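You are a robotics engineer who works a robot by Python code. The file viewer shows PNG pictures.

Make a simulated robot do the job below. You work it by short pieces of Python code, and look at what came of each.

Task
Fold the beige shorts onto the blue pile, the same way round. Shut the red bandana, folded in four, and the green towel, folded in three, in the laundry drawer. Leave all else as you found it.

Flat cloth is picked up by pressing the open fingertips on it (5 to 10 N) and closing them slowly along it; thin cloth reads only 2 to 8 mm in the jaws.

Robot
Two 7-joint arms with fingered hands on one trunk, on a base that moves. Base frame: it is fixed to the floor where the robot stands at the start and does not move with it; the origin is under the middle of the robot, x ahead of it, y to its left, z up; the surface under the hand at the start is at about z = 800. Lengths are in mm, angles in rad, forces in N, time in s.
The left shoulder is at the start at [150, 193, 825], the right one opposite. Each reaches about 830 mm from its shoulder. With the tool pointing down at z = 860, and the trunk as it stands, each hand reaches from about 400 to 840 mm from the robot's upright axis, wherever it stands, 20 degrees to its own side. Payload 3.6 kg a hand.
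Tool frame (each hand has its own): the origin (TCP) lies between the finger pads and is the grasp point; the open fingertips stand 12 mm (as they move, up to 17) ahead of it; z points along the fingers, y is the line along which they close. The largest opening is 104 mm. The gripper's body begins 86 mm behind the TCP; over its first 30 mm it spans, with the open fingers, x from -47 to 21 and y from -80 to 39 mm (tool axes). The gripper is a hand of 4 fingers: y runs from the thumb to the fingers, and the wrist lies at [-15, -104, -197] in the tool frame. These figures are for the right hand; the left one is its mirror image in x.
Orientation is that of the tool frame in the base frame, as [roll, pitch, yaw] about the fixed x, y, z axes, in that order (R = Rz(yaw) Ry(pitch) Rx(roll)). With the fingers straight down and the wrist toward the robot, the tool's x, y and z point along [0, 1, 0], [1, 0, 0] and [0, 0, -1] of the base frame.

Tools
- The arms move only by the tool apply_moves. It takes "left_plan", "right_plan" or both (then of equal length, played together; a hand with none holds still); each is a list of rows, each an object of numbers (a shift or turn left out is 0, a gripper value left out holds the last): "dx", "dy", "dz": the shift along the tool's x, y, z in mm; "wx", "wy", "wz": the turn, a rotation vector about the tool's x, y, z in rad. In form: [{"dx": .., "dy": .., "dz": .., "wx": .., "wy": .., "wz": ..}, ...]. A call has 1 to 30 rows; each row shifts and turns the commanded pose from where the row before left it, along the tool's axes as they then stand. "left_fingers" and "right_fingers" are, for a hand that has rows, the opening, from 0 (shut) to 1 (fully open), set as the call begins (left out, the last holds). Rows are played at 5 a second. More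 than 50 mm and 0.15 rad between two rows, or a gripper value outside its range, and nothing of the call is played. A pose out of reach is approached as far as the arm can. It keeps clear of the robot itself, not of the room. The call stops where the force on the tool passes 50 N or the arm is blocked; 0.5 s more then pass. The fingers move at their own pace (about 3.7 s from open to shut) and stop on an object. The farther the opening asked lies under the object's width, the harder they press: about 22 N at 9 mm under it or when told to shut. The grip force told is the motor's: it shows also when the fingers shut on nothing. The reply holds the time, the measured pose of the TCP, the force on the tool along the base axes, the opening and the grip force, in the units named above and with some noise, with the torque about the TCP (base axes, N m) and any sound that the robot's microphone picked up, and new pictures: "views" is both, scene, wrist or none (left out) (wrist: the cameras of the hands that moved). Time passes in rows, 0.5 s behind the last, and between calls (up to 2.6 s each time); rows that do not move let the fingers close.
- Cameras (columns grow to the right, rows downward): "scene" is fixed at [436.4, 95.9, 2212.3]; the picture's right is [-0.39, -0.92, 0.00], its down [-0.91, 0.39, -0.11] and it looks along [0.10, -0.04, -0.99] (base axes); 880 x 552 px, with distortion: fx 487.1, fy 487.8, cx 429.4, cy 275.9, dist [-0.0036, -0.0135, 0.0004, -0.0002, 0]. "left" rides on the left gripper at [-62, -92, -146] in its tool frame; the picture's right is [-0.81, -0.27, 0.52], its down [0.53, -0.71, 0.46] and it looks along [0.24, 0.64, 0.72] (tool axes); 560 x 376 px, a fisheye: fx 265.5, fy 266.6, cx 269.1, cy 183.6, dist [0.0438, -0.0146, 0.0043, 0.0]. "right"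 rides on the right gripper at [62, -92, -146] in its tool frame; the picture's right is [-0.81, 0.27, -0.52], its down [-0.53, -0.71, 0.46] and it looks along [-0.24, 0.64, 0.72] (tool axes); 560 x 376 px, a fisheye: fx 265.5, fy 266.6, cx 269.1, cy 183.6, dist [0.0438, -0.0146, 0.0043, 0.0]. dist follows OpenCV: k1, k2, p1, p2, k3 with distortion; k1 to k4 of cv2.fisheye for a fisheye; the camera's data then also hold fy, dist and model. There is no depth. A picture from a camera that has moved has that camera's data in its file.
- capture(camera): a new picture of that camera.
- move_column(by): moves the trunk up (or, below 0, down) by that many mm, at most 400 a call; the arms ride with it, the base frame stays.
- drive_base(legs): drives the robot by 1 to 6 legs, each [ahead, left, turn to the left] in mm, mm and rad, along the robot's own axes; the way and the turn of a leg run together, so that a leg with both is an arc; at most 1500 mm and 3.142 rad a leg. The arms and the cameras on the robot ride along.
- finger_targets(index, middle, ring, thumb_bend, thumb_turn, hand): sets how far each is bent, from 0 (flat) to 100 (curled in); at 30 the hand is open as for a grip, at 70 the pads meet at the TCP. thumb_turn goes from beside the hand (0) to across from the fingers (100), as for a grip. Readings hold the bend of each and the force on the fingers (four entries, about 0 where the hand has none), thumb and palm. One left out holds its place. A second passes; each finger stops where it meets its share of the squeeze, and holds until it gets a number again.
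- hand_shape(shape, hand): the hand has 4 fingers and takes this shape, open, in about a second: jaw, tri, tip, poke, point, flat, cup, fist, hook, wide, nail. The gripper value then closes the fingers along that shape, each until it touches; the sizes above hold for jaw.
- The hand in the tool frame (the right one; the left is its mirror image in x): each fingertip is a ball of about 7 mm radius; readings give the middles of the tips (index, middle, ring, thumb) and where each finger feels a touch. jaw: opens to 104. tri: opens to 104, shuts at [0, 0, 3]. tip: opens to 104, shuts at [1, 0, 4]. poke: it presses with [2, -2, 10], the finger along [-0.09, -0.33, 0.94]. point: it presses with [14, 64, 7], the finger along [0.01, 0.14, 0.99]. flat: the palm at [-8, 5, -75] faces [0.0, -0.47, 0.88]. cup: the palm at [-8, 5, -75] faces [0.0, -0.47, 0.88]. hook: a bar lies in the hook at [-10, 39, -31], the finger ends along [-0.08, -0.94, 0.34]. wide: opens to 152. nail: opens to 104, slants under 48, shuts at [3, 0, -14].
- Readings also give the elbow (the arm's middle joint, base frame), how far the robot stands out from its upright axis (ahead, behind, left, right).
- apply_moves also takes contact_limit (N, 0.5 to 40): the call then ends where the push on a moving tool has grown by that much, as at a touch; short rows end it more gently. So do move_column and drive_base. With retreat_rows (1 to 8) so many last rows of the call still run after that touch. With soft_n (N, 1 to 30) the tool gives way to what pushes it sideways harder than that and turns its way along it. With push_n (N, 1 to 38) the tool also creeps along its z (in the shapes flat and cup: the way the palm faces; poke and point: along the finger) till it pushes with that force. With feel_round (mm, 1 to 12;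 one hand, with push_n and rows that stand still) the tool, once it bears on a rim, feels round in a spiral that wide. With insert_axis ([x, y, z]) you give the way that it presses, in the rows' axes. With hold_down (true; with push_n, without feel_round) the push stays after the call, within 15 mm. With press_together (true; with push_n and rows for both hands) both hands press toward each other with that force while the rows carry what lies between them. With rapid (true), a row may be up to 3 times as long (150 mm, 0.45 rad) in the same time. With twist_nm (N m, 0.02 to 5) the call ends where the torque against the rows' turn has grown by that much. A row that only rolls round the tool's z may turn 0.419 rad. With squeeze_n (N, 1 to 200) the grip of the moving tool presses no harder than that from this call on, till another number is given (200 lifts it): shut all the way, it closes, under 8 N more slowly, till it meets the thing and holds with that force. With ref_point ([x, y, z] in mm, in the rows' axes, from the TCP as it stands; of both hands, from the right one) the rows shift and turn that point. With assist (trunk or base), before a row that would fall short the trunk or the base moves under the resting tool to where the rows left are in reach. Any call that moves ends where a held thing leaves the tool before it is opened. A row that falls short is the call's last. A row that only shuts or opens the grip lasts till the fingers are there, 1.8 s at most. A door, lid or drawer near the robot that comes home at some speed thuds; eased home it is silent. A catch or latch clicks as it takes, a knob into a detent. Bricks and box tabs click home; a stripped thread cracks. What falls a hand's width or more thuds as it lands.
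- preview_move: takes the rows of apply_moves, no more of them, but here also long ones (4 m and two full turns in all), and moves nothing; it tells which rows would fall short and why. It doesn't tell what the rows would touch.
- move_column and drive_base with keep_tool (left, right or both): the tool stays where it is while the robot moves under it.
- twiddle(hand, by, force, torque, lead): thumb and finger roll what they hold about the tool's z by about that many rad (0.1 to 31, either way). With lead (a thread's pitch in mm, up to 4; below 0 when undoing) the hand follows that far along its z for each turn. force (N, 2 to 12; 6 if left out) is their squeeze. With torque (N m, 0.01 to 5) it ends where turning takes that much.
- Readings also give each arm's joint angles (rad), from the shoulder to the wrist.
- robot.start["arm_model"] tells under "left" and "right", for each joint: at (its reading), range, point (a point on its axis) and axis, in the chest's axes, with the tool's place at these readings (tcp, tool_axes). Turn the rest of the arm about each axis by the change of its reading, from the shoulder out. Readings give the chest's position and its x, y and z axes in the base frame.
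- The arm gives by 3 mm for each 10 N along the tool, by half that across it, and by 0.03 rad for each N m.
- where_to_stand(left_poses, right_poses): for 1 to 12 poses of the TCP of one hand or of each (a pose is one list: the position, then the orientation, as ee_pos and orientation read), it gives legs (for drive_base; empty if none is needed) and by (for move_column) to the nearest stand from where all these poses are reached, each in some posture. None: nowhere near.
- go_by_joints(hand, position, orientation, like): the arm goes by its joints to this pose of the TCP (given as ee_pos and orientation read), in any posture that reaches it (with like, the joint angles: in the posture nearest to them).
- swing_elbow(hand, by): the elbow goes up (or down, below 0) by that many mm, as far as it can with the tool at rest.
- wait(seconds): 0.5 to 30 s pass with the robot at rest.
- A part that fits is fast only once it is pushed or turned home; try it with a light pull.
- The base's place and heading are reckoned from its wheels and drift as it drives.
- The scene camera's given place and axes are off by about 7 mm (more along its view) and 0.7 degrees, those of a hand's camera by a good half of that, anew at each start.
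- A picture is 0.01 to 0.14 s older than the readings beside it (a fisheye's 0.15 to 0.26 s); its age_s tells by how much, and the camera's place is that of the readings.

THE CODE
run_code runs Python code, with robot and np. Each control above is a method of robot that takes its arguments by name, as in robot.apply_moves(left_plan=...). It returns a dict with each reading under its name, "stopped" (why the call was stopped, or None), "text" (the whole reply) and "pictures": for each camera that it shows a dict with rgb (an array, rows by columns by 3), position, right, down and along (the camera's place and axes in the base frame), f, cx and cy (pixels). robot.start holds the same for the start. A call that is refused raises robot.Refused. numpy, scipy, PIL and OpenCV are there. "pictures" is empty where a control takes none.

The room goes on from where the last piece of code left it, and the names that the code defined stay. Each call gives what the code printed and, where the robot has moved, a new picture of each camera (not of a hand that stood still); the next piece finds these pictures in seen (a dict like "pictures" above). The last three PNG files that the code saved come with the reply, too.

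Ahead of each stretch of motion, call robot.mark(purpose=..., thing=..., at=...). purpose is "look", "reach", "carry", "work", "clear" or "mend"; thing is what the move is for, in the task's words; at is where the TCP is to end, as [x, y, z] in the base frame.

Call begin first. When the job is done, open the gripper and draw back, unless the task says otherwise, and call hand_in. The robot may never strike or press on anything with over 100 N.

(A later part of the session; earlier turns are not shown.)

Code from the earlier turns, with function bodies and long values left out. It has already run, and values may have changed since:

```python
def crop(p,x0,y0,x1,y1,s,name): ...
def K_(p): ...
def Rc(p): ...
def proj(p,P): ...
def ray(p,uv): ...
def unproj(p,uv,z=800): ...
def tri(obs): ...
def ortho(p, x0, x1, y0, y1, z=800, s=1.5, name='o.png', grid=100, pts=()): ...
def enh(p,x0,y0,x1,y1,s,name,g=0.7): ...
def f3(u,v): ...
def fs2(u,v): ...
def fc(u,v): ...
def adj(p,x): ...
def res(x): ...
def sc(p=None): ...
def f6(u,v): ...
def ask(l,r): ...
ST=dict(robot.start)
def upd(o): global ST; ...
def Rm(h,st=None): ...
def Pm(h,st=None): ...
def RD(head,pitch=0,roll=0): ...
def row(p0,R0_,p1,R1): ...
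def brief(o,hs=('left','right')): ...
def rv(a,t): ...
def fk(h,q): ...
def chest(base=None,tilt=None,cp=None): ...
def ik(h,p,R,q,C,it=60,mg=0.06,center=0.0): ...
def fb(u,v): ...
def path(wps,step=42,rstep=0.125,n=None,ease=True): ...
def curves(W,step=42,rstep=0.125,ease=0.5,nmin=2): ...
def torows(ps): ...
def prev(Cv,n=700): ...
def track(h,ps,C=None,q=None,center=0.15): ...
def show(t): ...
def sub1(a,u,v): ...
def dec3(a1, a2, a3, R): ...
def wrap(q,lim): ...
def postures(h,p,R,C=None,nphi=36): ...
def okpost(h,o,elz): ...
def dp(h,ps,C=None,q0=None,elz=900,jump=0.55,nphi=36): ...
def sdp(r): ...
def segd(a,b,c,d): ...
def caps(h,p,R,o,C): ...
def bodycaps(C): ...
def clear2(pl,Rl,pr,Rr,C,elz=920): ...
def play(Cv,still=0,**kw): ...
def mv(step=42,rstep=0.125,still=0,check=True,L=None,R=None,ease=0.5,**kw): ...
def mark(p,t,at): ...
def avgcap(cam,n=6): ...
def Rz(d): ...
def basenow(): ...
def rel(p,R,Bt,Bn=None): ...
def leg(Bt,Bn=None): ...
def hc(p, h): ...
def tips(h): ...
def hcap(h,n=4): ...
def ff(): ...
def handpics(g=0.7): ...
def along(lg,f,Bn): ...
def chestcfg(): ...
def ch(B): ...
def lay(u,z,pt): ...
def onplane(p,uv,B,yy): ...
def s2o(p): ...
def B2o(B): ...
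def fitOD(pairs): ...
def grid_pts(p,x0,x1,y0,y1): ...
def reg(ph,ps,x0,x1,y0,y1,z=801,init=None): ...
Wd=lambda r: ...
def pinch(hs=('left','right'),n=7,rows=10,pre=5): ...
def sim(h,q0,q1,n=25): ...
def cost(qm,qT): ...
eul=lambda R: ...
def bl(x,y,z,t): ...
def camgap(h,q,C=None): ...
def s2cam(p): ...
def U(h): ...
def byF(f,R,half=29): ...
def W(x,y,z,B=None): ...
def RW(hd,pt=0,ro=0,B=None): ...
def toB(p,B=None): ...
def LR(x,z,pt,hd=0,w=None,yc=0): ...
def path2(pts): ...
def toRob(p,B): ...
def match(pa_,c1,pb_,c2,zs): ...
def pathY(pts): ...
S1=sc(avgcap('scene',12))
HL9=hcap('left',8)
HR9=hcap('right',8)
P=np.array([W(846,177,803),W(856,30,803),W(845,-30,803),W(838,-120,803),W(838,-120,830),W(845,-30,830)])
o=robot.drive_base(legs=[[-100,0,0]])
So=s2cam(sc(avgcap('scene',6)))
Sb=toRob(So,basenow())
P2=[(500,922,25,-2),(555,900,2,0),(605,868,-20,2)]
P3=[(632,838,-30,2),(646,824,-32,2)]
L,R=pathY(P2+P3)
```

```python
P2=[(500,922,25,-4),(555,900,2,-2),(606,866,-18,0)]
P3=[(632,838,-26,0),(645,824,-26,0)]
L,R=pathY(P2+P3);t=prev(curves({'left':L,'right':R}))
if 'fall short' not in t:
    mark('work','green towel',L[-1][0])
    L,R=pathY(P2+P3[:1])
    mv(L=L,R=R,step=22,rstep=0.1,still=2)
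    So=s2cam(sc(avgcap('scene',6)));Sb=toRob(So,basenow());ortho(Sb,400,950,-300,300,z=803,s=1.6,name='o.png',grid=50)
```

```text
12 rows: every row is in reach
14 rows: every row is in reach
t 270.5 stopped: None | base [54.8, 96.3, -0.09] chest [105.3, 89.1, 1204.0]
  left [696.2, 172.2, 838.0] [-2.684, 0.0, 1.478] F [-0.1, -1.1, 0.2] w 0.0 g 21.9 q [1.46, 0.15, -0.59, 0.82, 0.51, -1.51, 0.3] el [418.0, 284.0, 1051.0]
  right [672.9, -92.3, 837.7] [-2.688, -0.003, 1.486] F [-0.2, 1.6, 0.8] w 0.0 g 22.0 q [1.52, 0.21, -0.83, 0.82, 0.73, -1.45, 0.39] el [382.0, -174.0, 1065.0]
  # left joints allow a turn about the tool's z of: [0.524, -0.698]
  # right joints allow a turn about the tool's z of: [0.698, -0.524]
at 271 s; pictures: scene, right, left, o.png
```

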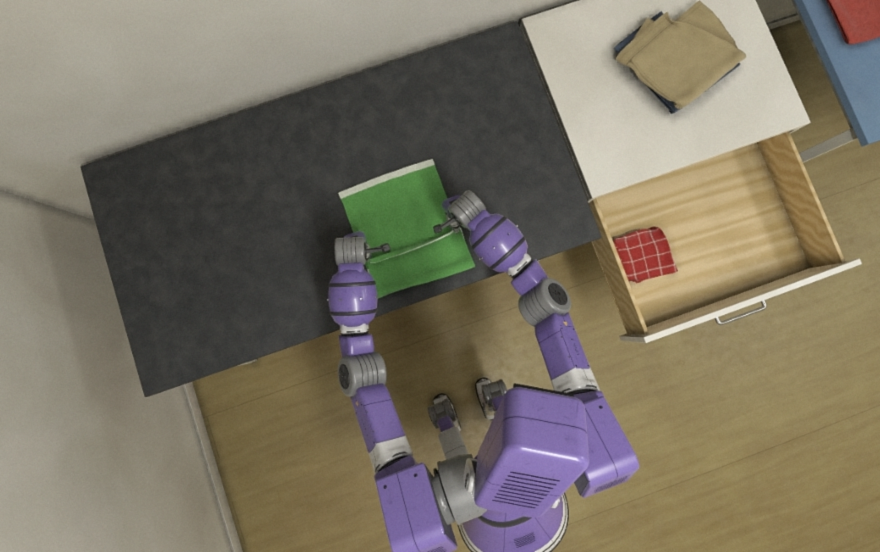

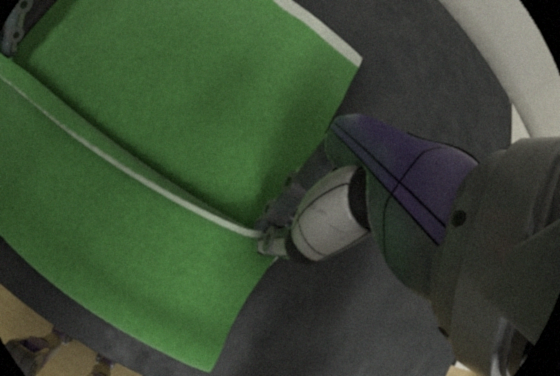

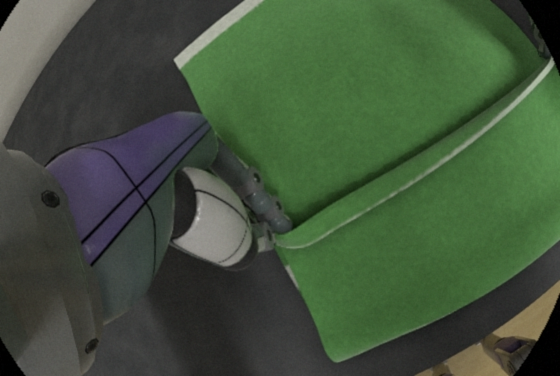

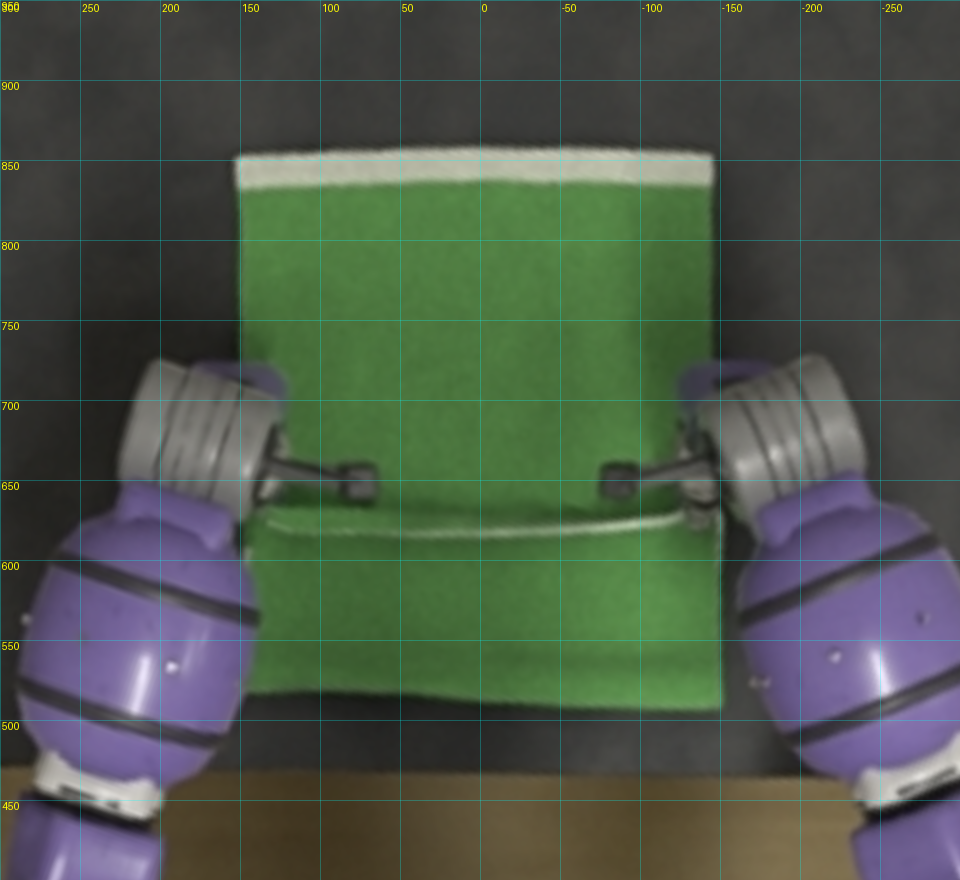

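```python
L=[(W(639,134,824),RW(0,-26))];R=[(W(652,-132,824),RW(0,-23))]
mv(L=L,R=R,step=12)
mark('clear','green towel',W(660,134,826))
L=[(W(641,134,826),RW(0,-20)),(W(655,134,825),RW(0,-8))];R=[(W(654,-132,826),RW(0,-18)),(W(668,-132,825),RW(0,-8))]
Cv=curves({'left':L,'right':R},step=5,rstep=0.06)
for h in Cv: Cv[h]=[Cv[h][0]]*2+Cv[h]
prev(Cv);play(Cv,still=2,left_fingers=0.3,right_fingers=0.3)
So=s2cam(sc(avgcap('scene',6)));Sb=toRob(So,basenow());ortho(Sb,400,950,-300,300,z=803,s=1.6,name='o.png',grid=50)
```

```text
3 rows: every row is in reach
t 271.6 stopped: None | base [54.8, 96.3, -0.09] chest [105.4, 88.9, 1204.0]
  left [703.7, 171.6, 823.9] [-2.693, 0.003, 1.48] F [-0.2, -1.5, 0.5] w 0.0 g 21.9 q [1.48, 0.12, -0.59, 0.71, 0.51, -1.44, 0.27] el [421.0, 276.0, 1055.0]
  right [692.1, -94.8, 823.4] [-2.744, 0.005, 1.477] F [-0.3, 2.0, 1.2] w 0.0 g 22.1 q [1.54, 0.17, -0.84, 0.69, 0.7, -1.33, 0.36] el [388.0, -160.0, 1069.0]
  # left joints allow a turn about the tool's z of: [0.524, -0.524]
  # right joints allow a turn about the tool's z of: [0.524, -0.349]
9 rows: every row is in reach
t 274.9 stopped: None | base [54.8, 96.3, -0.09] chest [105.4, 88.9, 1204.0]
  left [719.5, 171.0, 825.5] [-3.002, -0.002, 1.482] F [-0.3, 0.1, 0.1] w 32.5 g 0.0 q [1.27, 0.24, -0.59, 1.14, 0.38, -1.3, 0.42] el [385.0, 316.0, 1004.0]
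  right [707.8, -95.2, 825.0] [-2.998, -0.002, 1.475] F [-0.1, 0.1, 0.5] w 32.9 g 0.1 q [1.4, 0.3, -0.85, 1.04, 0.56, -1.21, 0.54] el [358.0, -197.0, 1033.0]
  # left joints allow a turn about the tool's z of: [1.047, -1.047]
  # right joints allow a turn about the tool's z of: [0.873, -0.873]
at 275 s; pictures: scene, right, left, o.png
```

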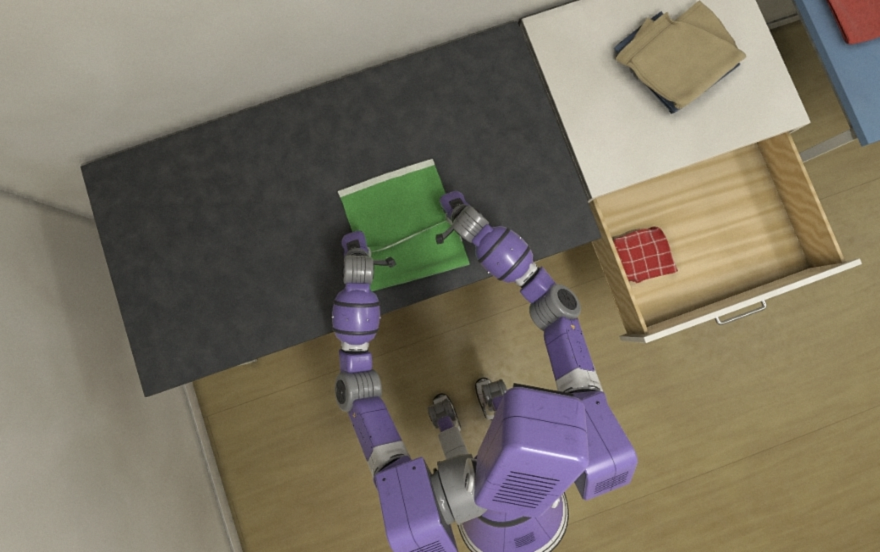

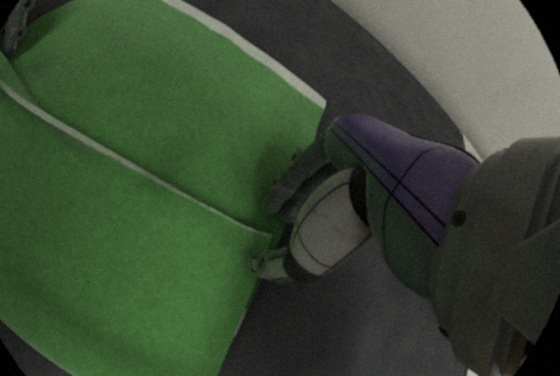

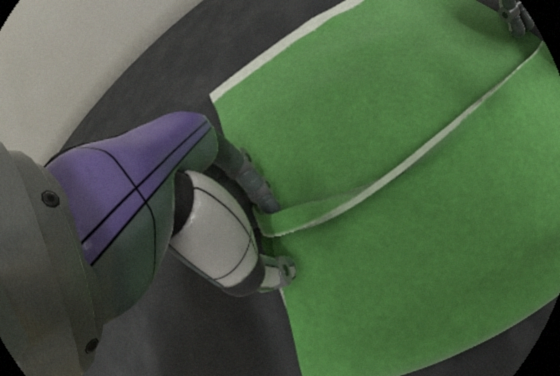

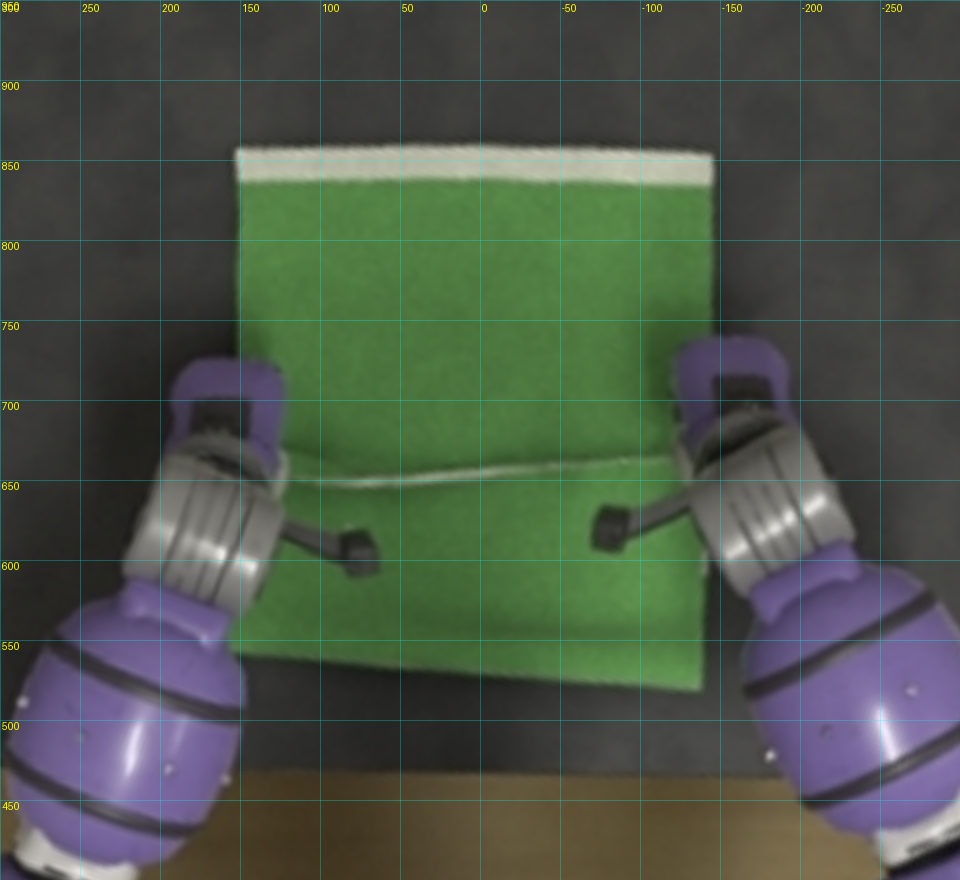

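```python
HLa=hcap('left',8);HRa=hcap('right',8)
enh(HLa,190,60,560,376,3,'a.png',0.7);enh(HRa,0,40,350,376,3,'b.png',0.6)
Bq=basenow();La=toRob(HLa,Bq);Ra=toRob(HRa,Bq)
ortho(La,490,880,-180,190,z=808,s=2.2,name='o.png',grid=20)
```

```text
at 275 s; pictures: a.png, b.png, o.png
```

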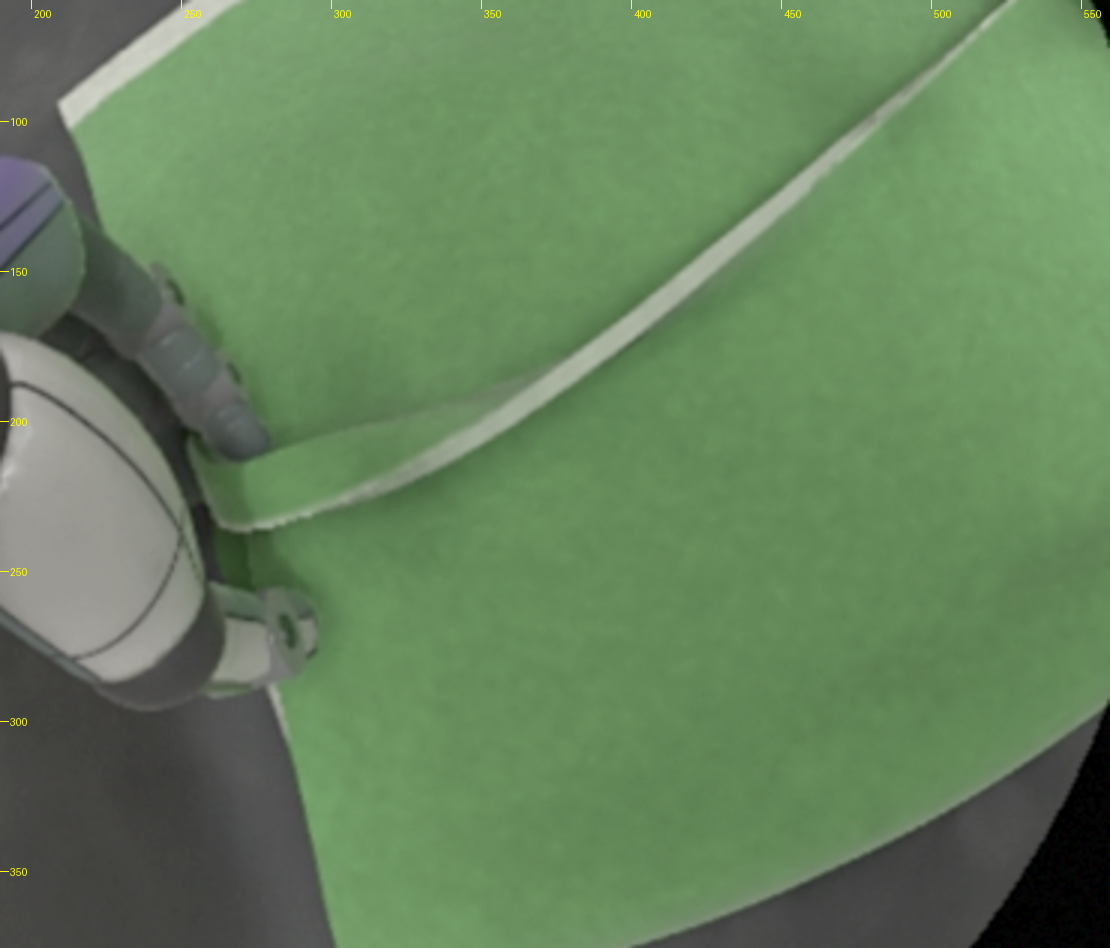

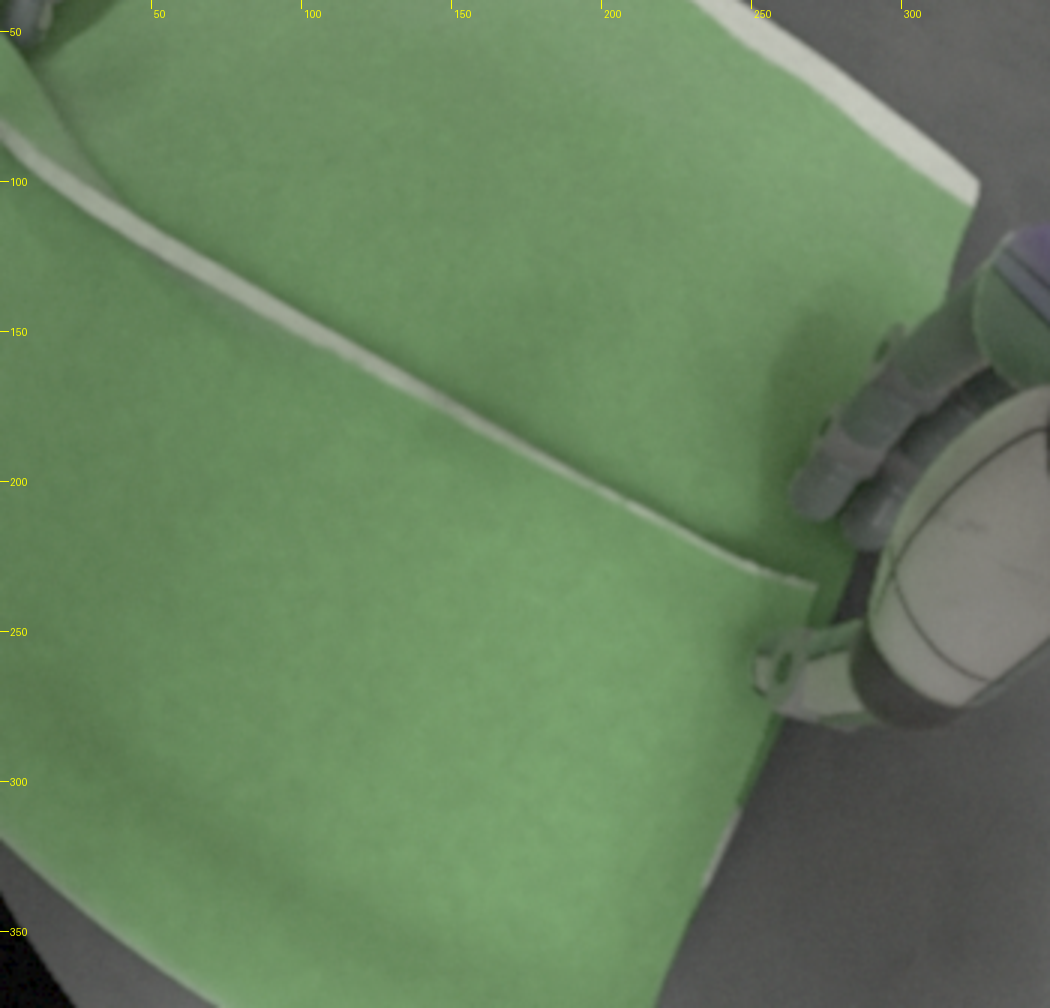

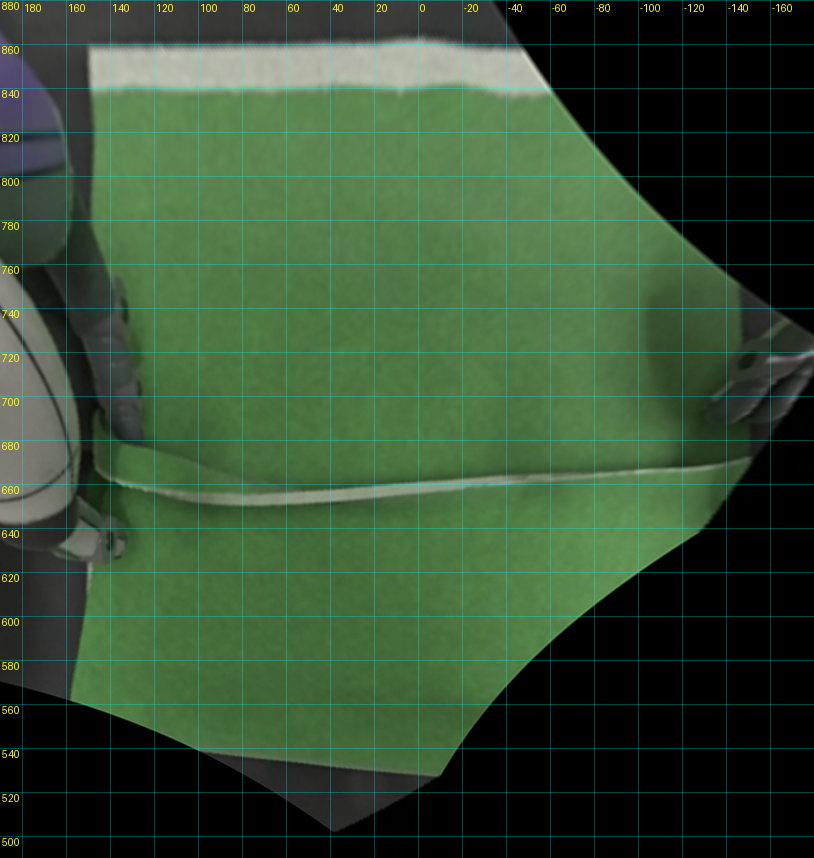

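```python
mark('work','green towel',W(722,132,826))
L=[(W(690,133,826),RW(0,-2)),(W(722,131,824),RW(0,3))];R=[(W(695,-132,826),RW(0,-2)),(W(715,-132,826),RW(0,3))]
mv(L=L,R=R,step=11,still=2)
HLa=hcap('left',4);HRa=hcap('right',4)
So=s2cam(sc(avgcap('scene',6)));Sb=toRob(So,basenow());ortho(Sb,400,950,-300,300,z=803,s=1.6,name='o.png',grid=50)
```

```text
8 rows: every row is in reach
t 277.1 stopped: None | base [54.8, 96.3, -0.09] chest [105.4, 88.9, 1204.0]
  left [785.0, 162.0, 823.6] [3.089, -0.002, 1.48] F [-0.5, 0.0, 0.2] w 30.8 g 0.1 q [1.36, 0.16, -0.6, 0.87, 0.3, -0.97, 0.39] el [402.0, 290.0, 1023.0]
  right [755.4, -99.5, 825.9] [3.094, 0.002, 1.483] F [-0.4, 0.0, 0.6] w 32.9 g 0.2 q [1.41, 0.25, -0.85, 0.92, 0.45, -0.97, 0.54] el [363.0, -185.0, 1035.0]
  # left joints allow a turn about the tool's z of: [0.698, -0.698]
  # right joints allow a turn about the tool's z of: [0.873, -0.698]
at 277 s; pictures: scene, right, left, o.png
```

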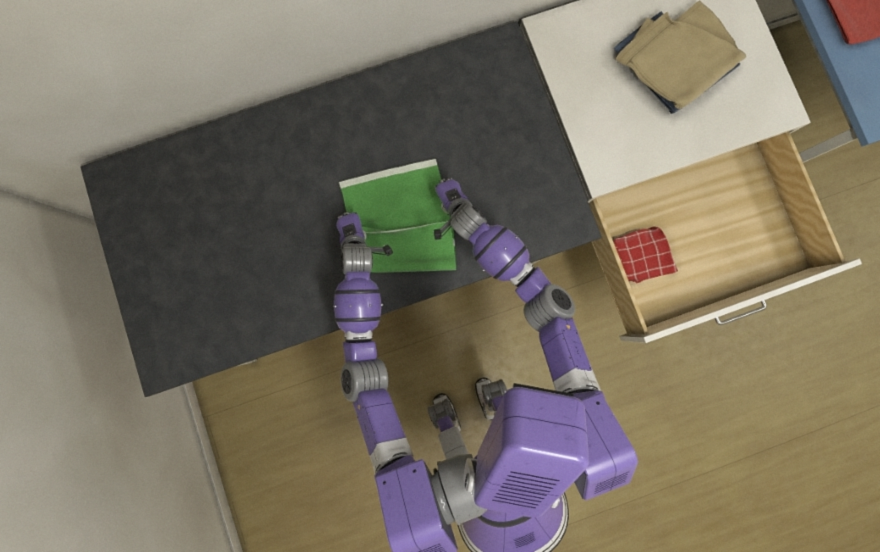

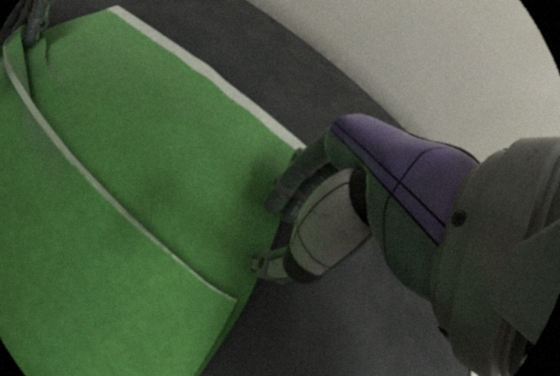

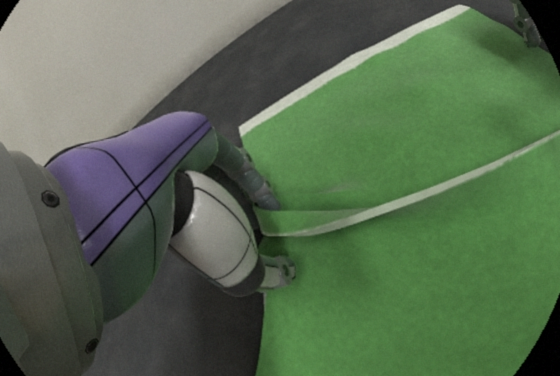

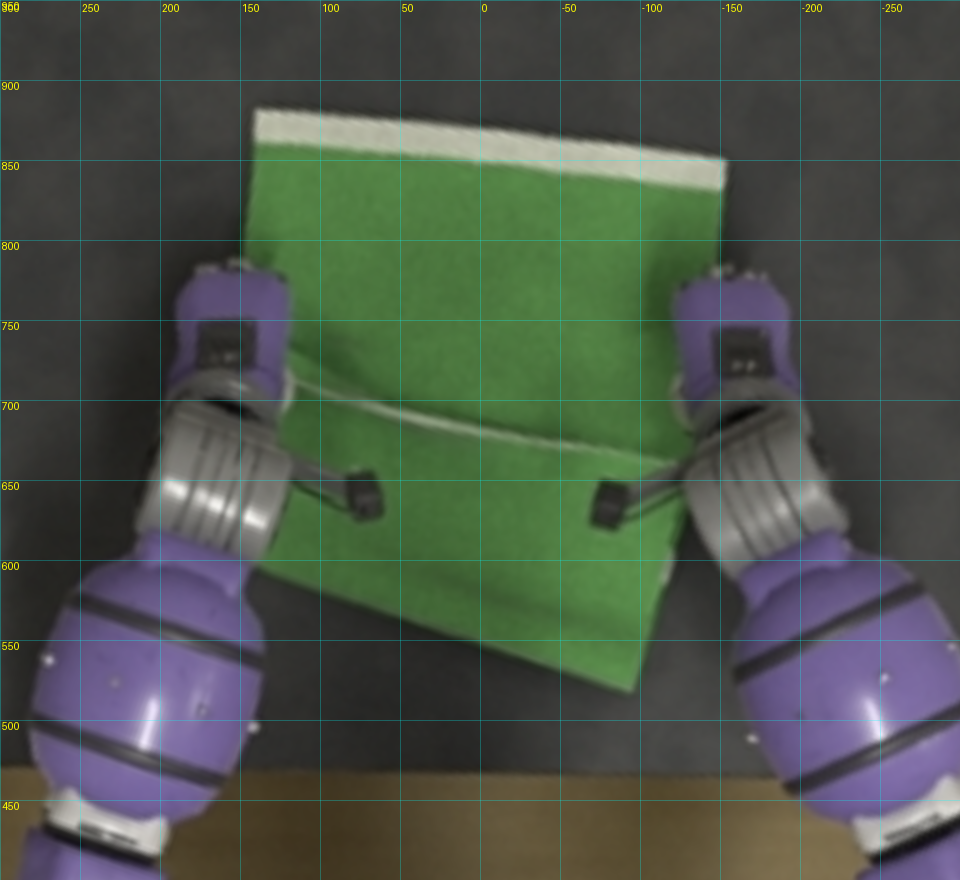

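```python
HLa=hcap('left',8);HRa=hcap('right',8)
enh(HLa,220,110,400,300,6,'a.png',0.7);enh(HRa,0,0,130,130,8,'b.png',0.6)
La=toRob(HLa,basenow());ortho(La,560,900,-120,200,z=808,s=2.6,name='o.png',grid=20)
ff();print(ST['left_fingertips'],ST['right_fingertips'],ST['left_touch'],{k:v for k,v in ST.items() if 'bend' in k})
```

```text
left ff [0.0, 0.0, 0.0, 0.1, 0.0, 0.1] tips [[808.0, 154.0, 821.0], [808.0, 171.0, 820.0], [811.0, 187.0, 824.0], [761.0, 165.0, 819.0]]
   right ff [0.1, 0.0, 0.0, 0.0, 0.1, 0.0] tips [[778.0, -96.0, 823.0], [777.0, -112.0, 823.0], [776.0, -129.0, 827.0], [733.0, -98.0, 822.0]]
[[-6.0, 23.4, 4.3], [10.7, 21.9, 4.7], [27.1, 23.2, 0.9], [0.7, -24.5, 3.4]] [[5.7, 22.4, 3.7], [-10.6, 22.6, 4.5], [-28.0, 23.0, -0.2], [-0.3, -22.8, 3.0]] [None, [8.6, -1.1, 11.8], None, None] {'left_bend': [58.0, 58.0, 58.0, 58.0, 100.0], 'right_bend': [58.0, 58.0, 58.0, 57.0, 100.0]}
at 277 s; pictures: a.png, b.png, o.png
```

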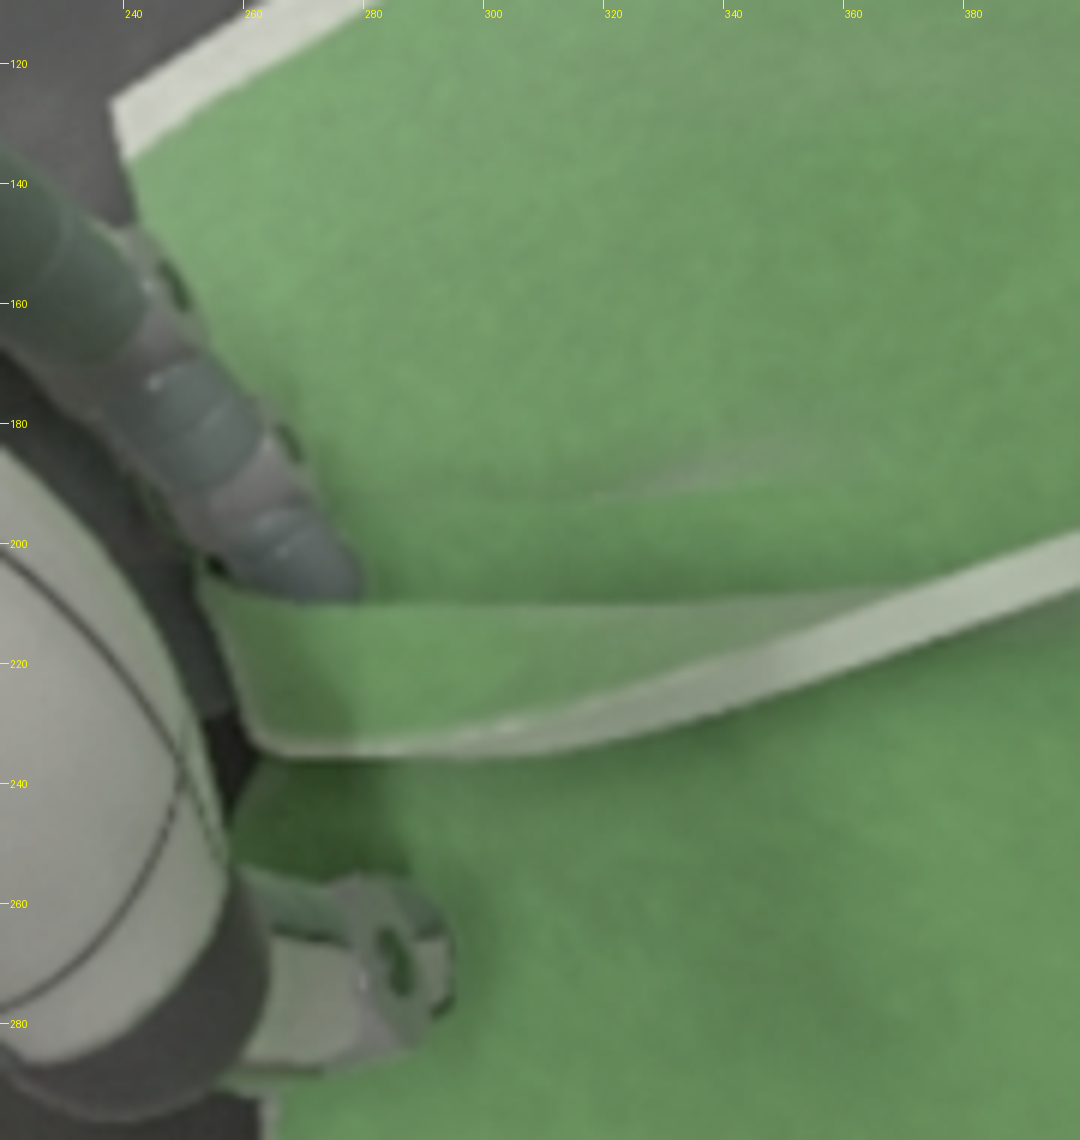

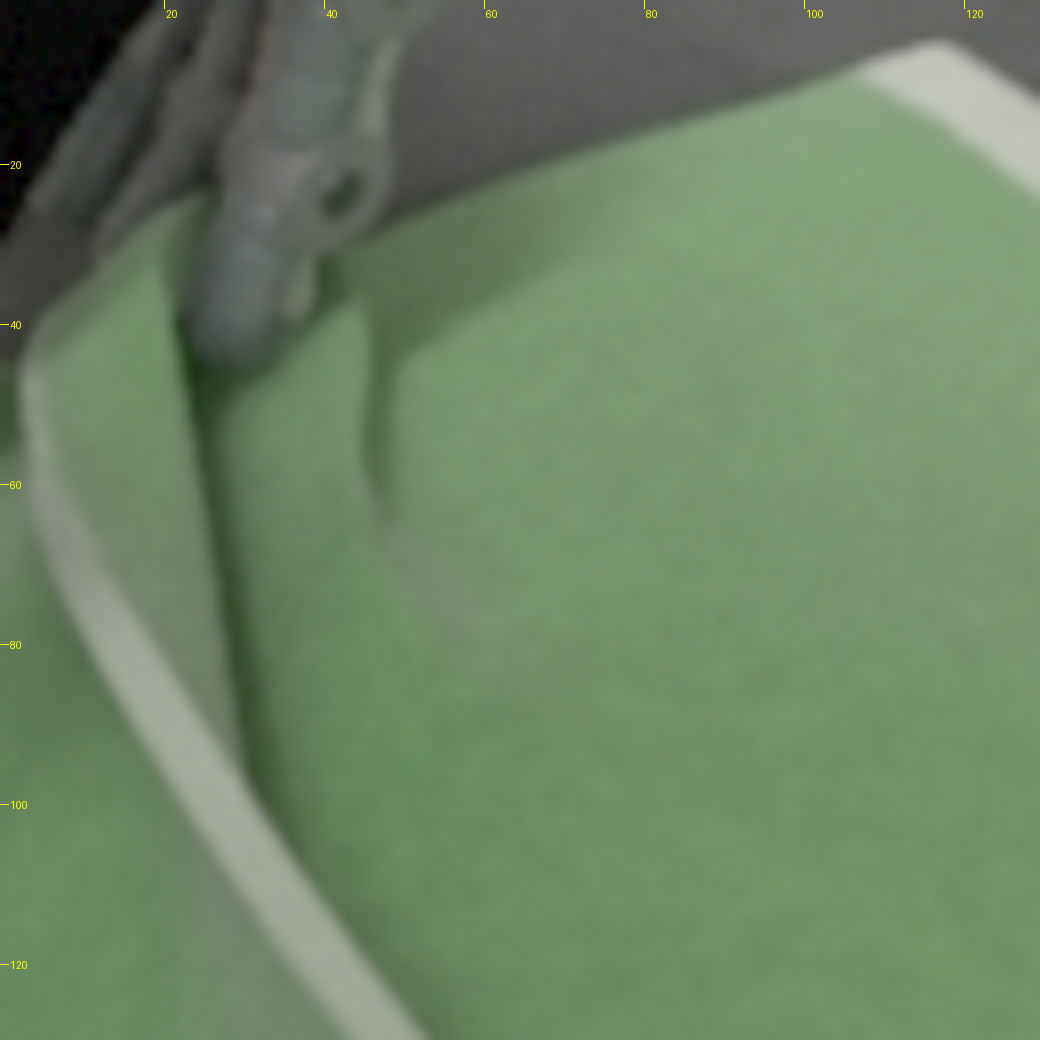

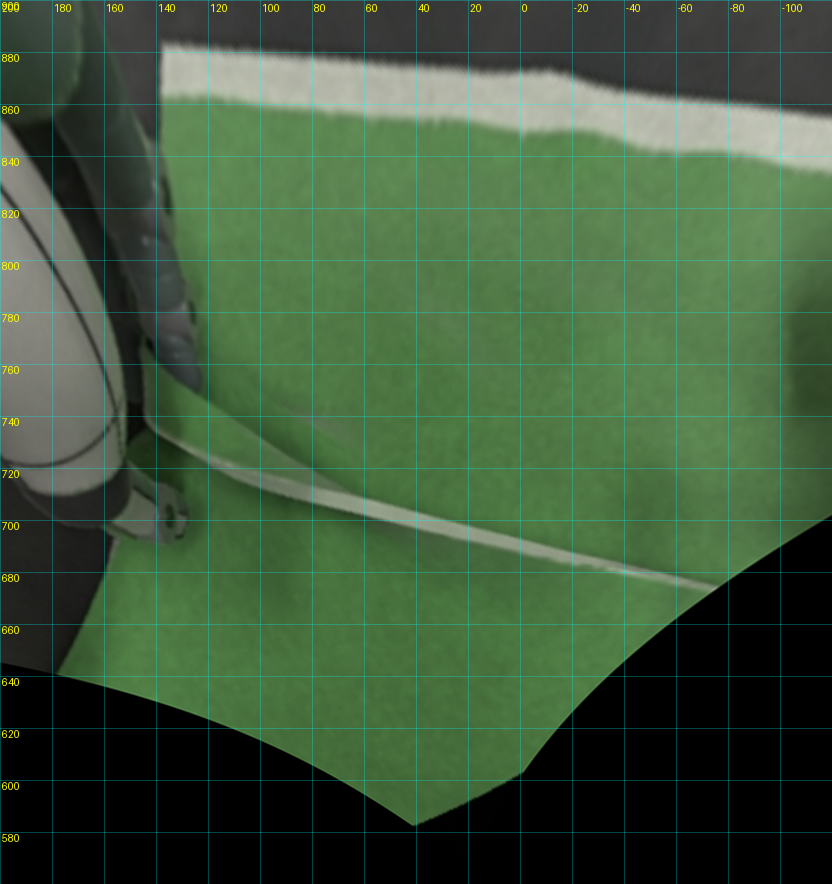

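```python
mark('mend','green towel',Pm('left'))
o=robot.finger_targets(index=32,hand='left');brief(o,('left',));ff()
HLa=hcap('left',4);HRa=hcap('right',4)
enh(HLa,220,110,400,300,5,'a.png',0.7);enh(HRa,0,0,130,130,6,'b.png',0.6)
```

```text
t 278.4 stopped: None | base [54.8, 96.3, -0.09] chest [105.4, 88.9, 1204.0]
  left [785.0, 162.1, 823.5] [3.089, -0.002, 1.48] F [-0.5, 0.3, -0.2] w 54.2 g 0.0 q [1.35, 0.16, -0.6, 0.87, 0.3, -0.97, 0.4] el [402.0, 290.0, 1022.0]
   left ff [0.0, 0.0, 0.1, 0.0, 0.1, 0.0] tips [[830.0, 153.0, 822.0], [808.0, 171.0, 820.0], [811.0, 187.0, 824.0], [761.0, 165.0, 819.0]]
   right ff [0.1, 0.0, 0.0, 0.0, 0.0, 0.0] tips [[778.0, -96.0, 823.0], [777.0, -112.0, 822.0], [776.0, -129.0, 827.0], [733.0, -98.0, 822.0]]
at 279 s; pictures: scene, left, a.png, b.png
```

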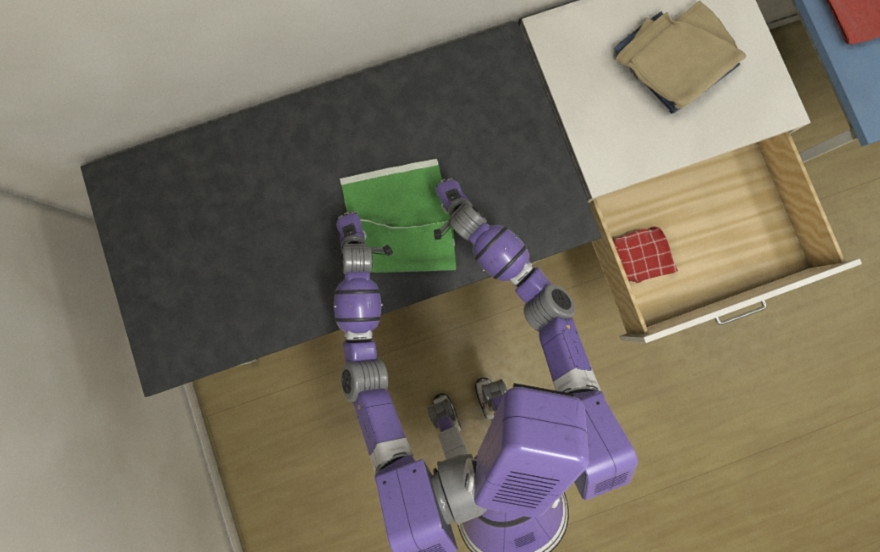

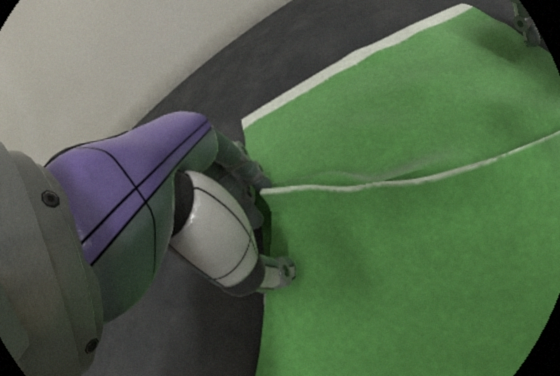

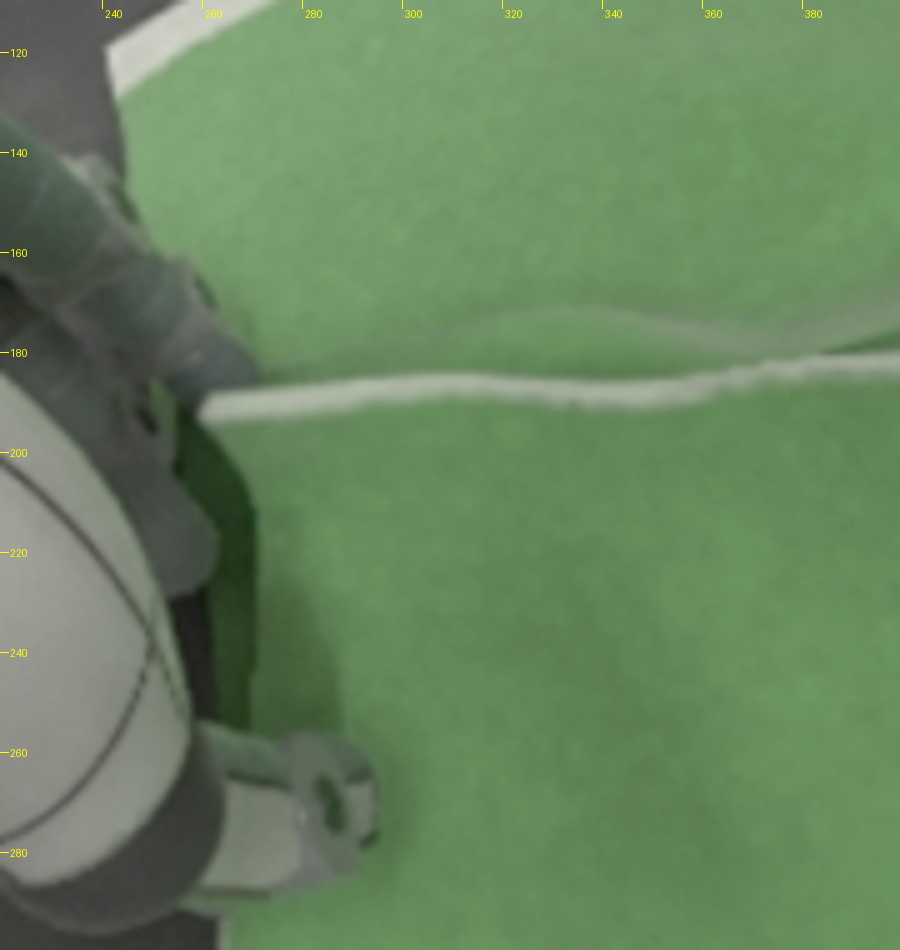

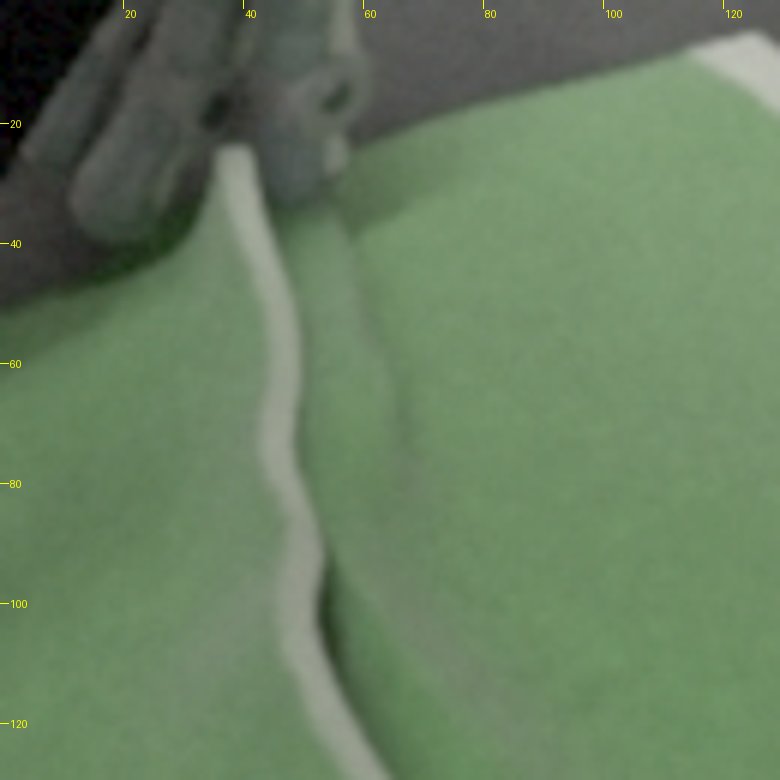

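```python
mark('reach','green towel',W(760,140,890))
L=[(W(738,133,842),RW(0,6)),(W(760,140,890),RW(-4,12))];R=[(W(725,-136,845),RW(0,6)),(W(740,-150,890),RW(-4,12))]
mv(L=L,R=R,step=18,still=2)
HLa=hcap('left',4);HRa=hcap('right',4)
So=s2cam(sc(avgcap('scene',6)));Sb=toRob(So,basenow());ortho(Sb,450,950,-250,250,z=805,s=1.8,name='o.png',grid=50)
La=toRob(HLa,basenow());Ra=toRob(HRa,basenow())
ortho(La,480,920,-200,240,z=808,s=2,name='a.png',grid=20);ortho(Ra,480,920,-200,240,z=808,s=2,name='b.png',grid=20)
```

```text
6 rows: every row is in reach
t 279.6 stopped: stopped in row 3 (left hand): the held thing left the tool; the commanded pose is now the measured one | base [54.8, 96.3, -0.09] chest [105.3, 88.9, 1203.9]
  left [807.6, 162.8, 851.7] [3.014, 0.002, 1.469] F [-0.3, 0.3, 0.1] w 64.4 g 0.0 q [1.4, 0.16, -0.59, 0.85, 0.3, -0.92, 0.38] el [409.0, 289.1, 1034.0]
  right [767.9, -106.9, 854.3] [3.011, 0.002, 1.464] F [-0.3, -0.4, 0.6] w 32.9 g 0.0 q [1.43, 0.29, -0.87, 1.0, 0.41, -0.96, 0.62] el [362.0, -196.0, 1040.0]
  # left joints allow a turn about the tool's z of: [0.524, -0.698]
  # right joints allow a turn about the tool's z of: [0.873, -0.873]
  # stopped in row 3 (left hand): the held thing left the tool; the commanded pose is now the measured one
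at 280 s; pictures: scene, right, left, o.png, a.png, b.png
```

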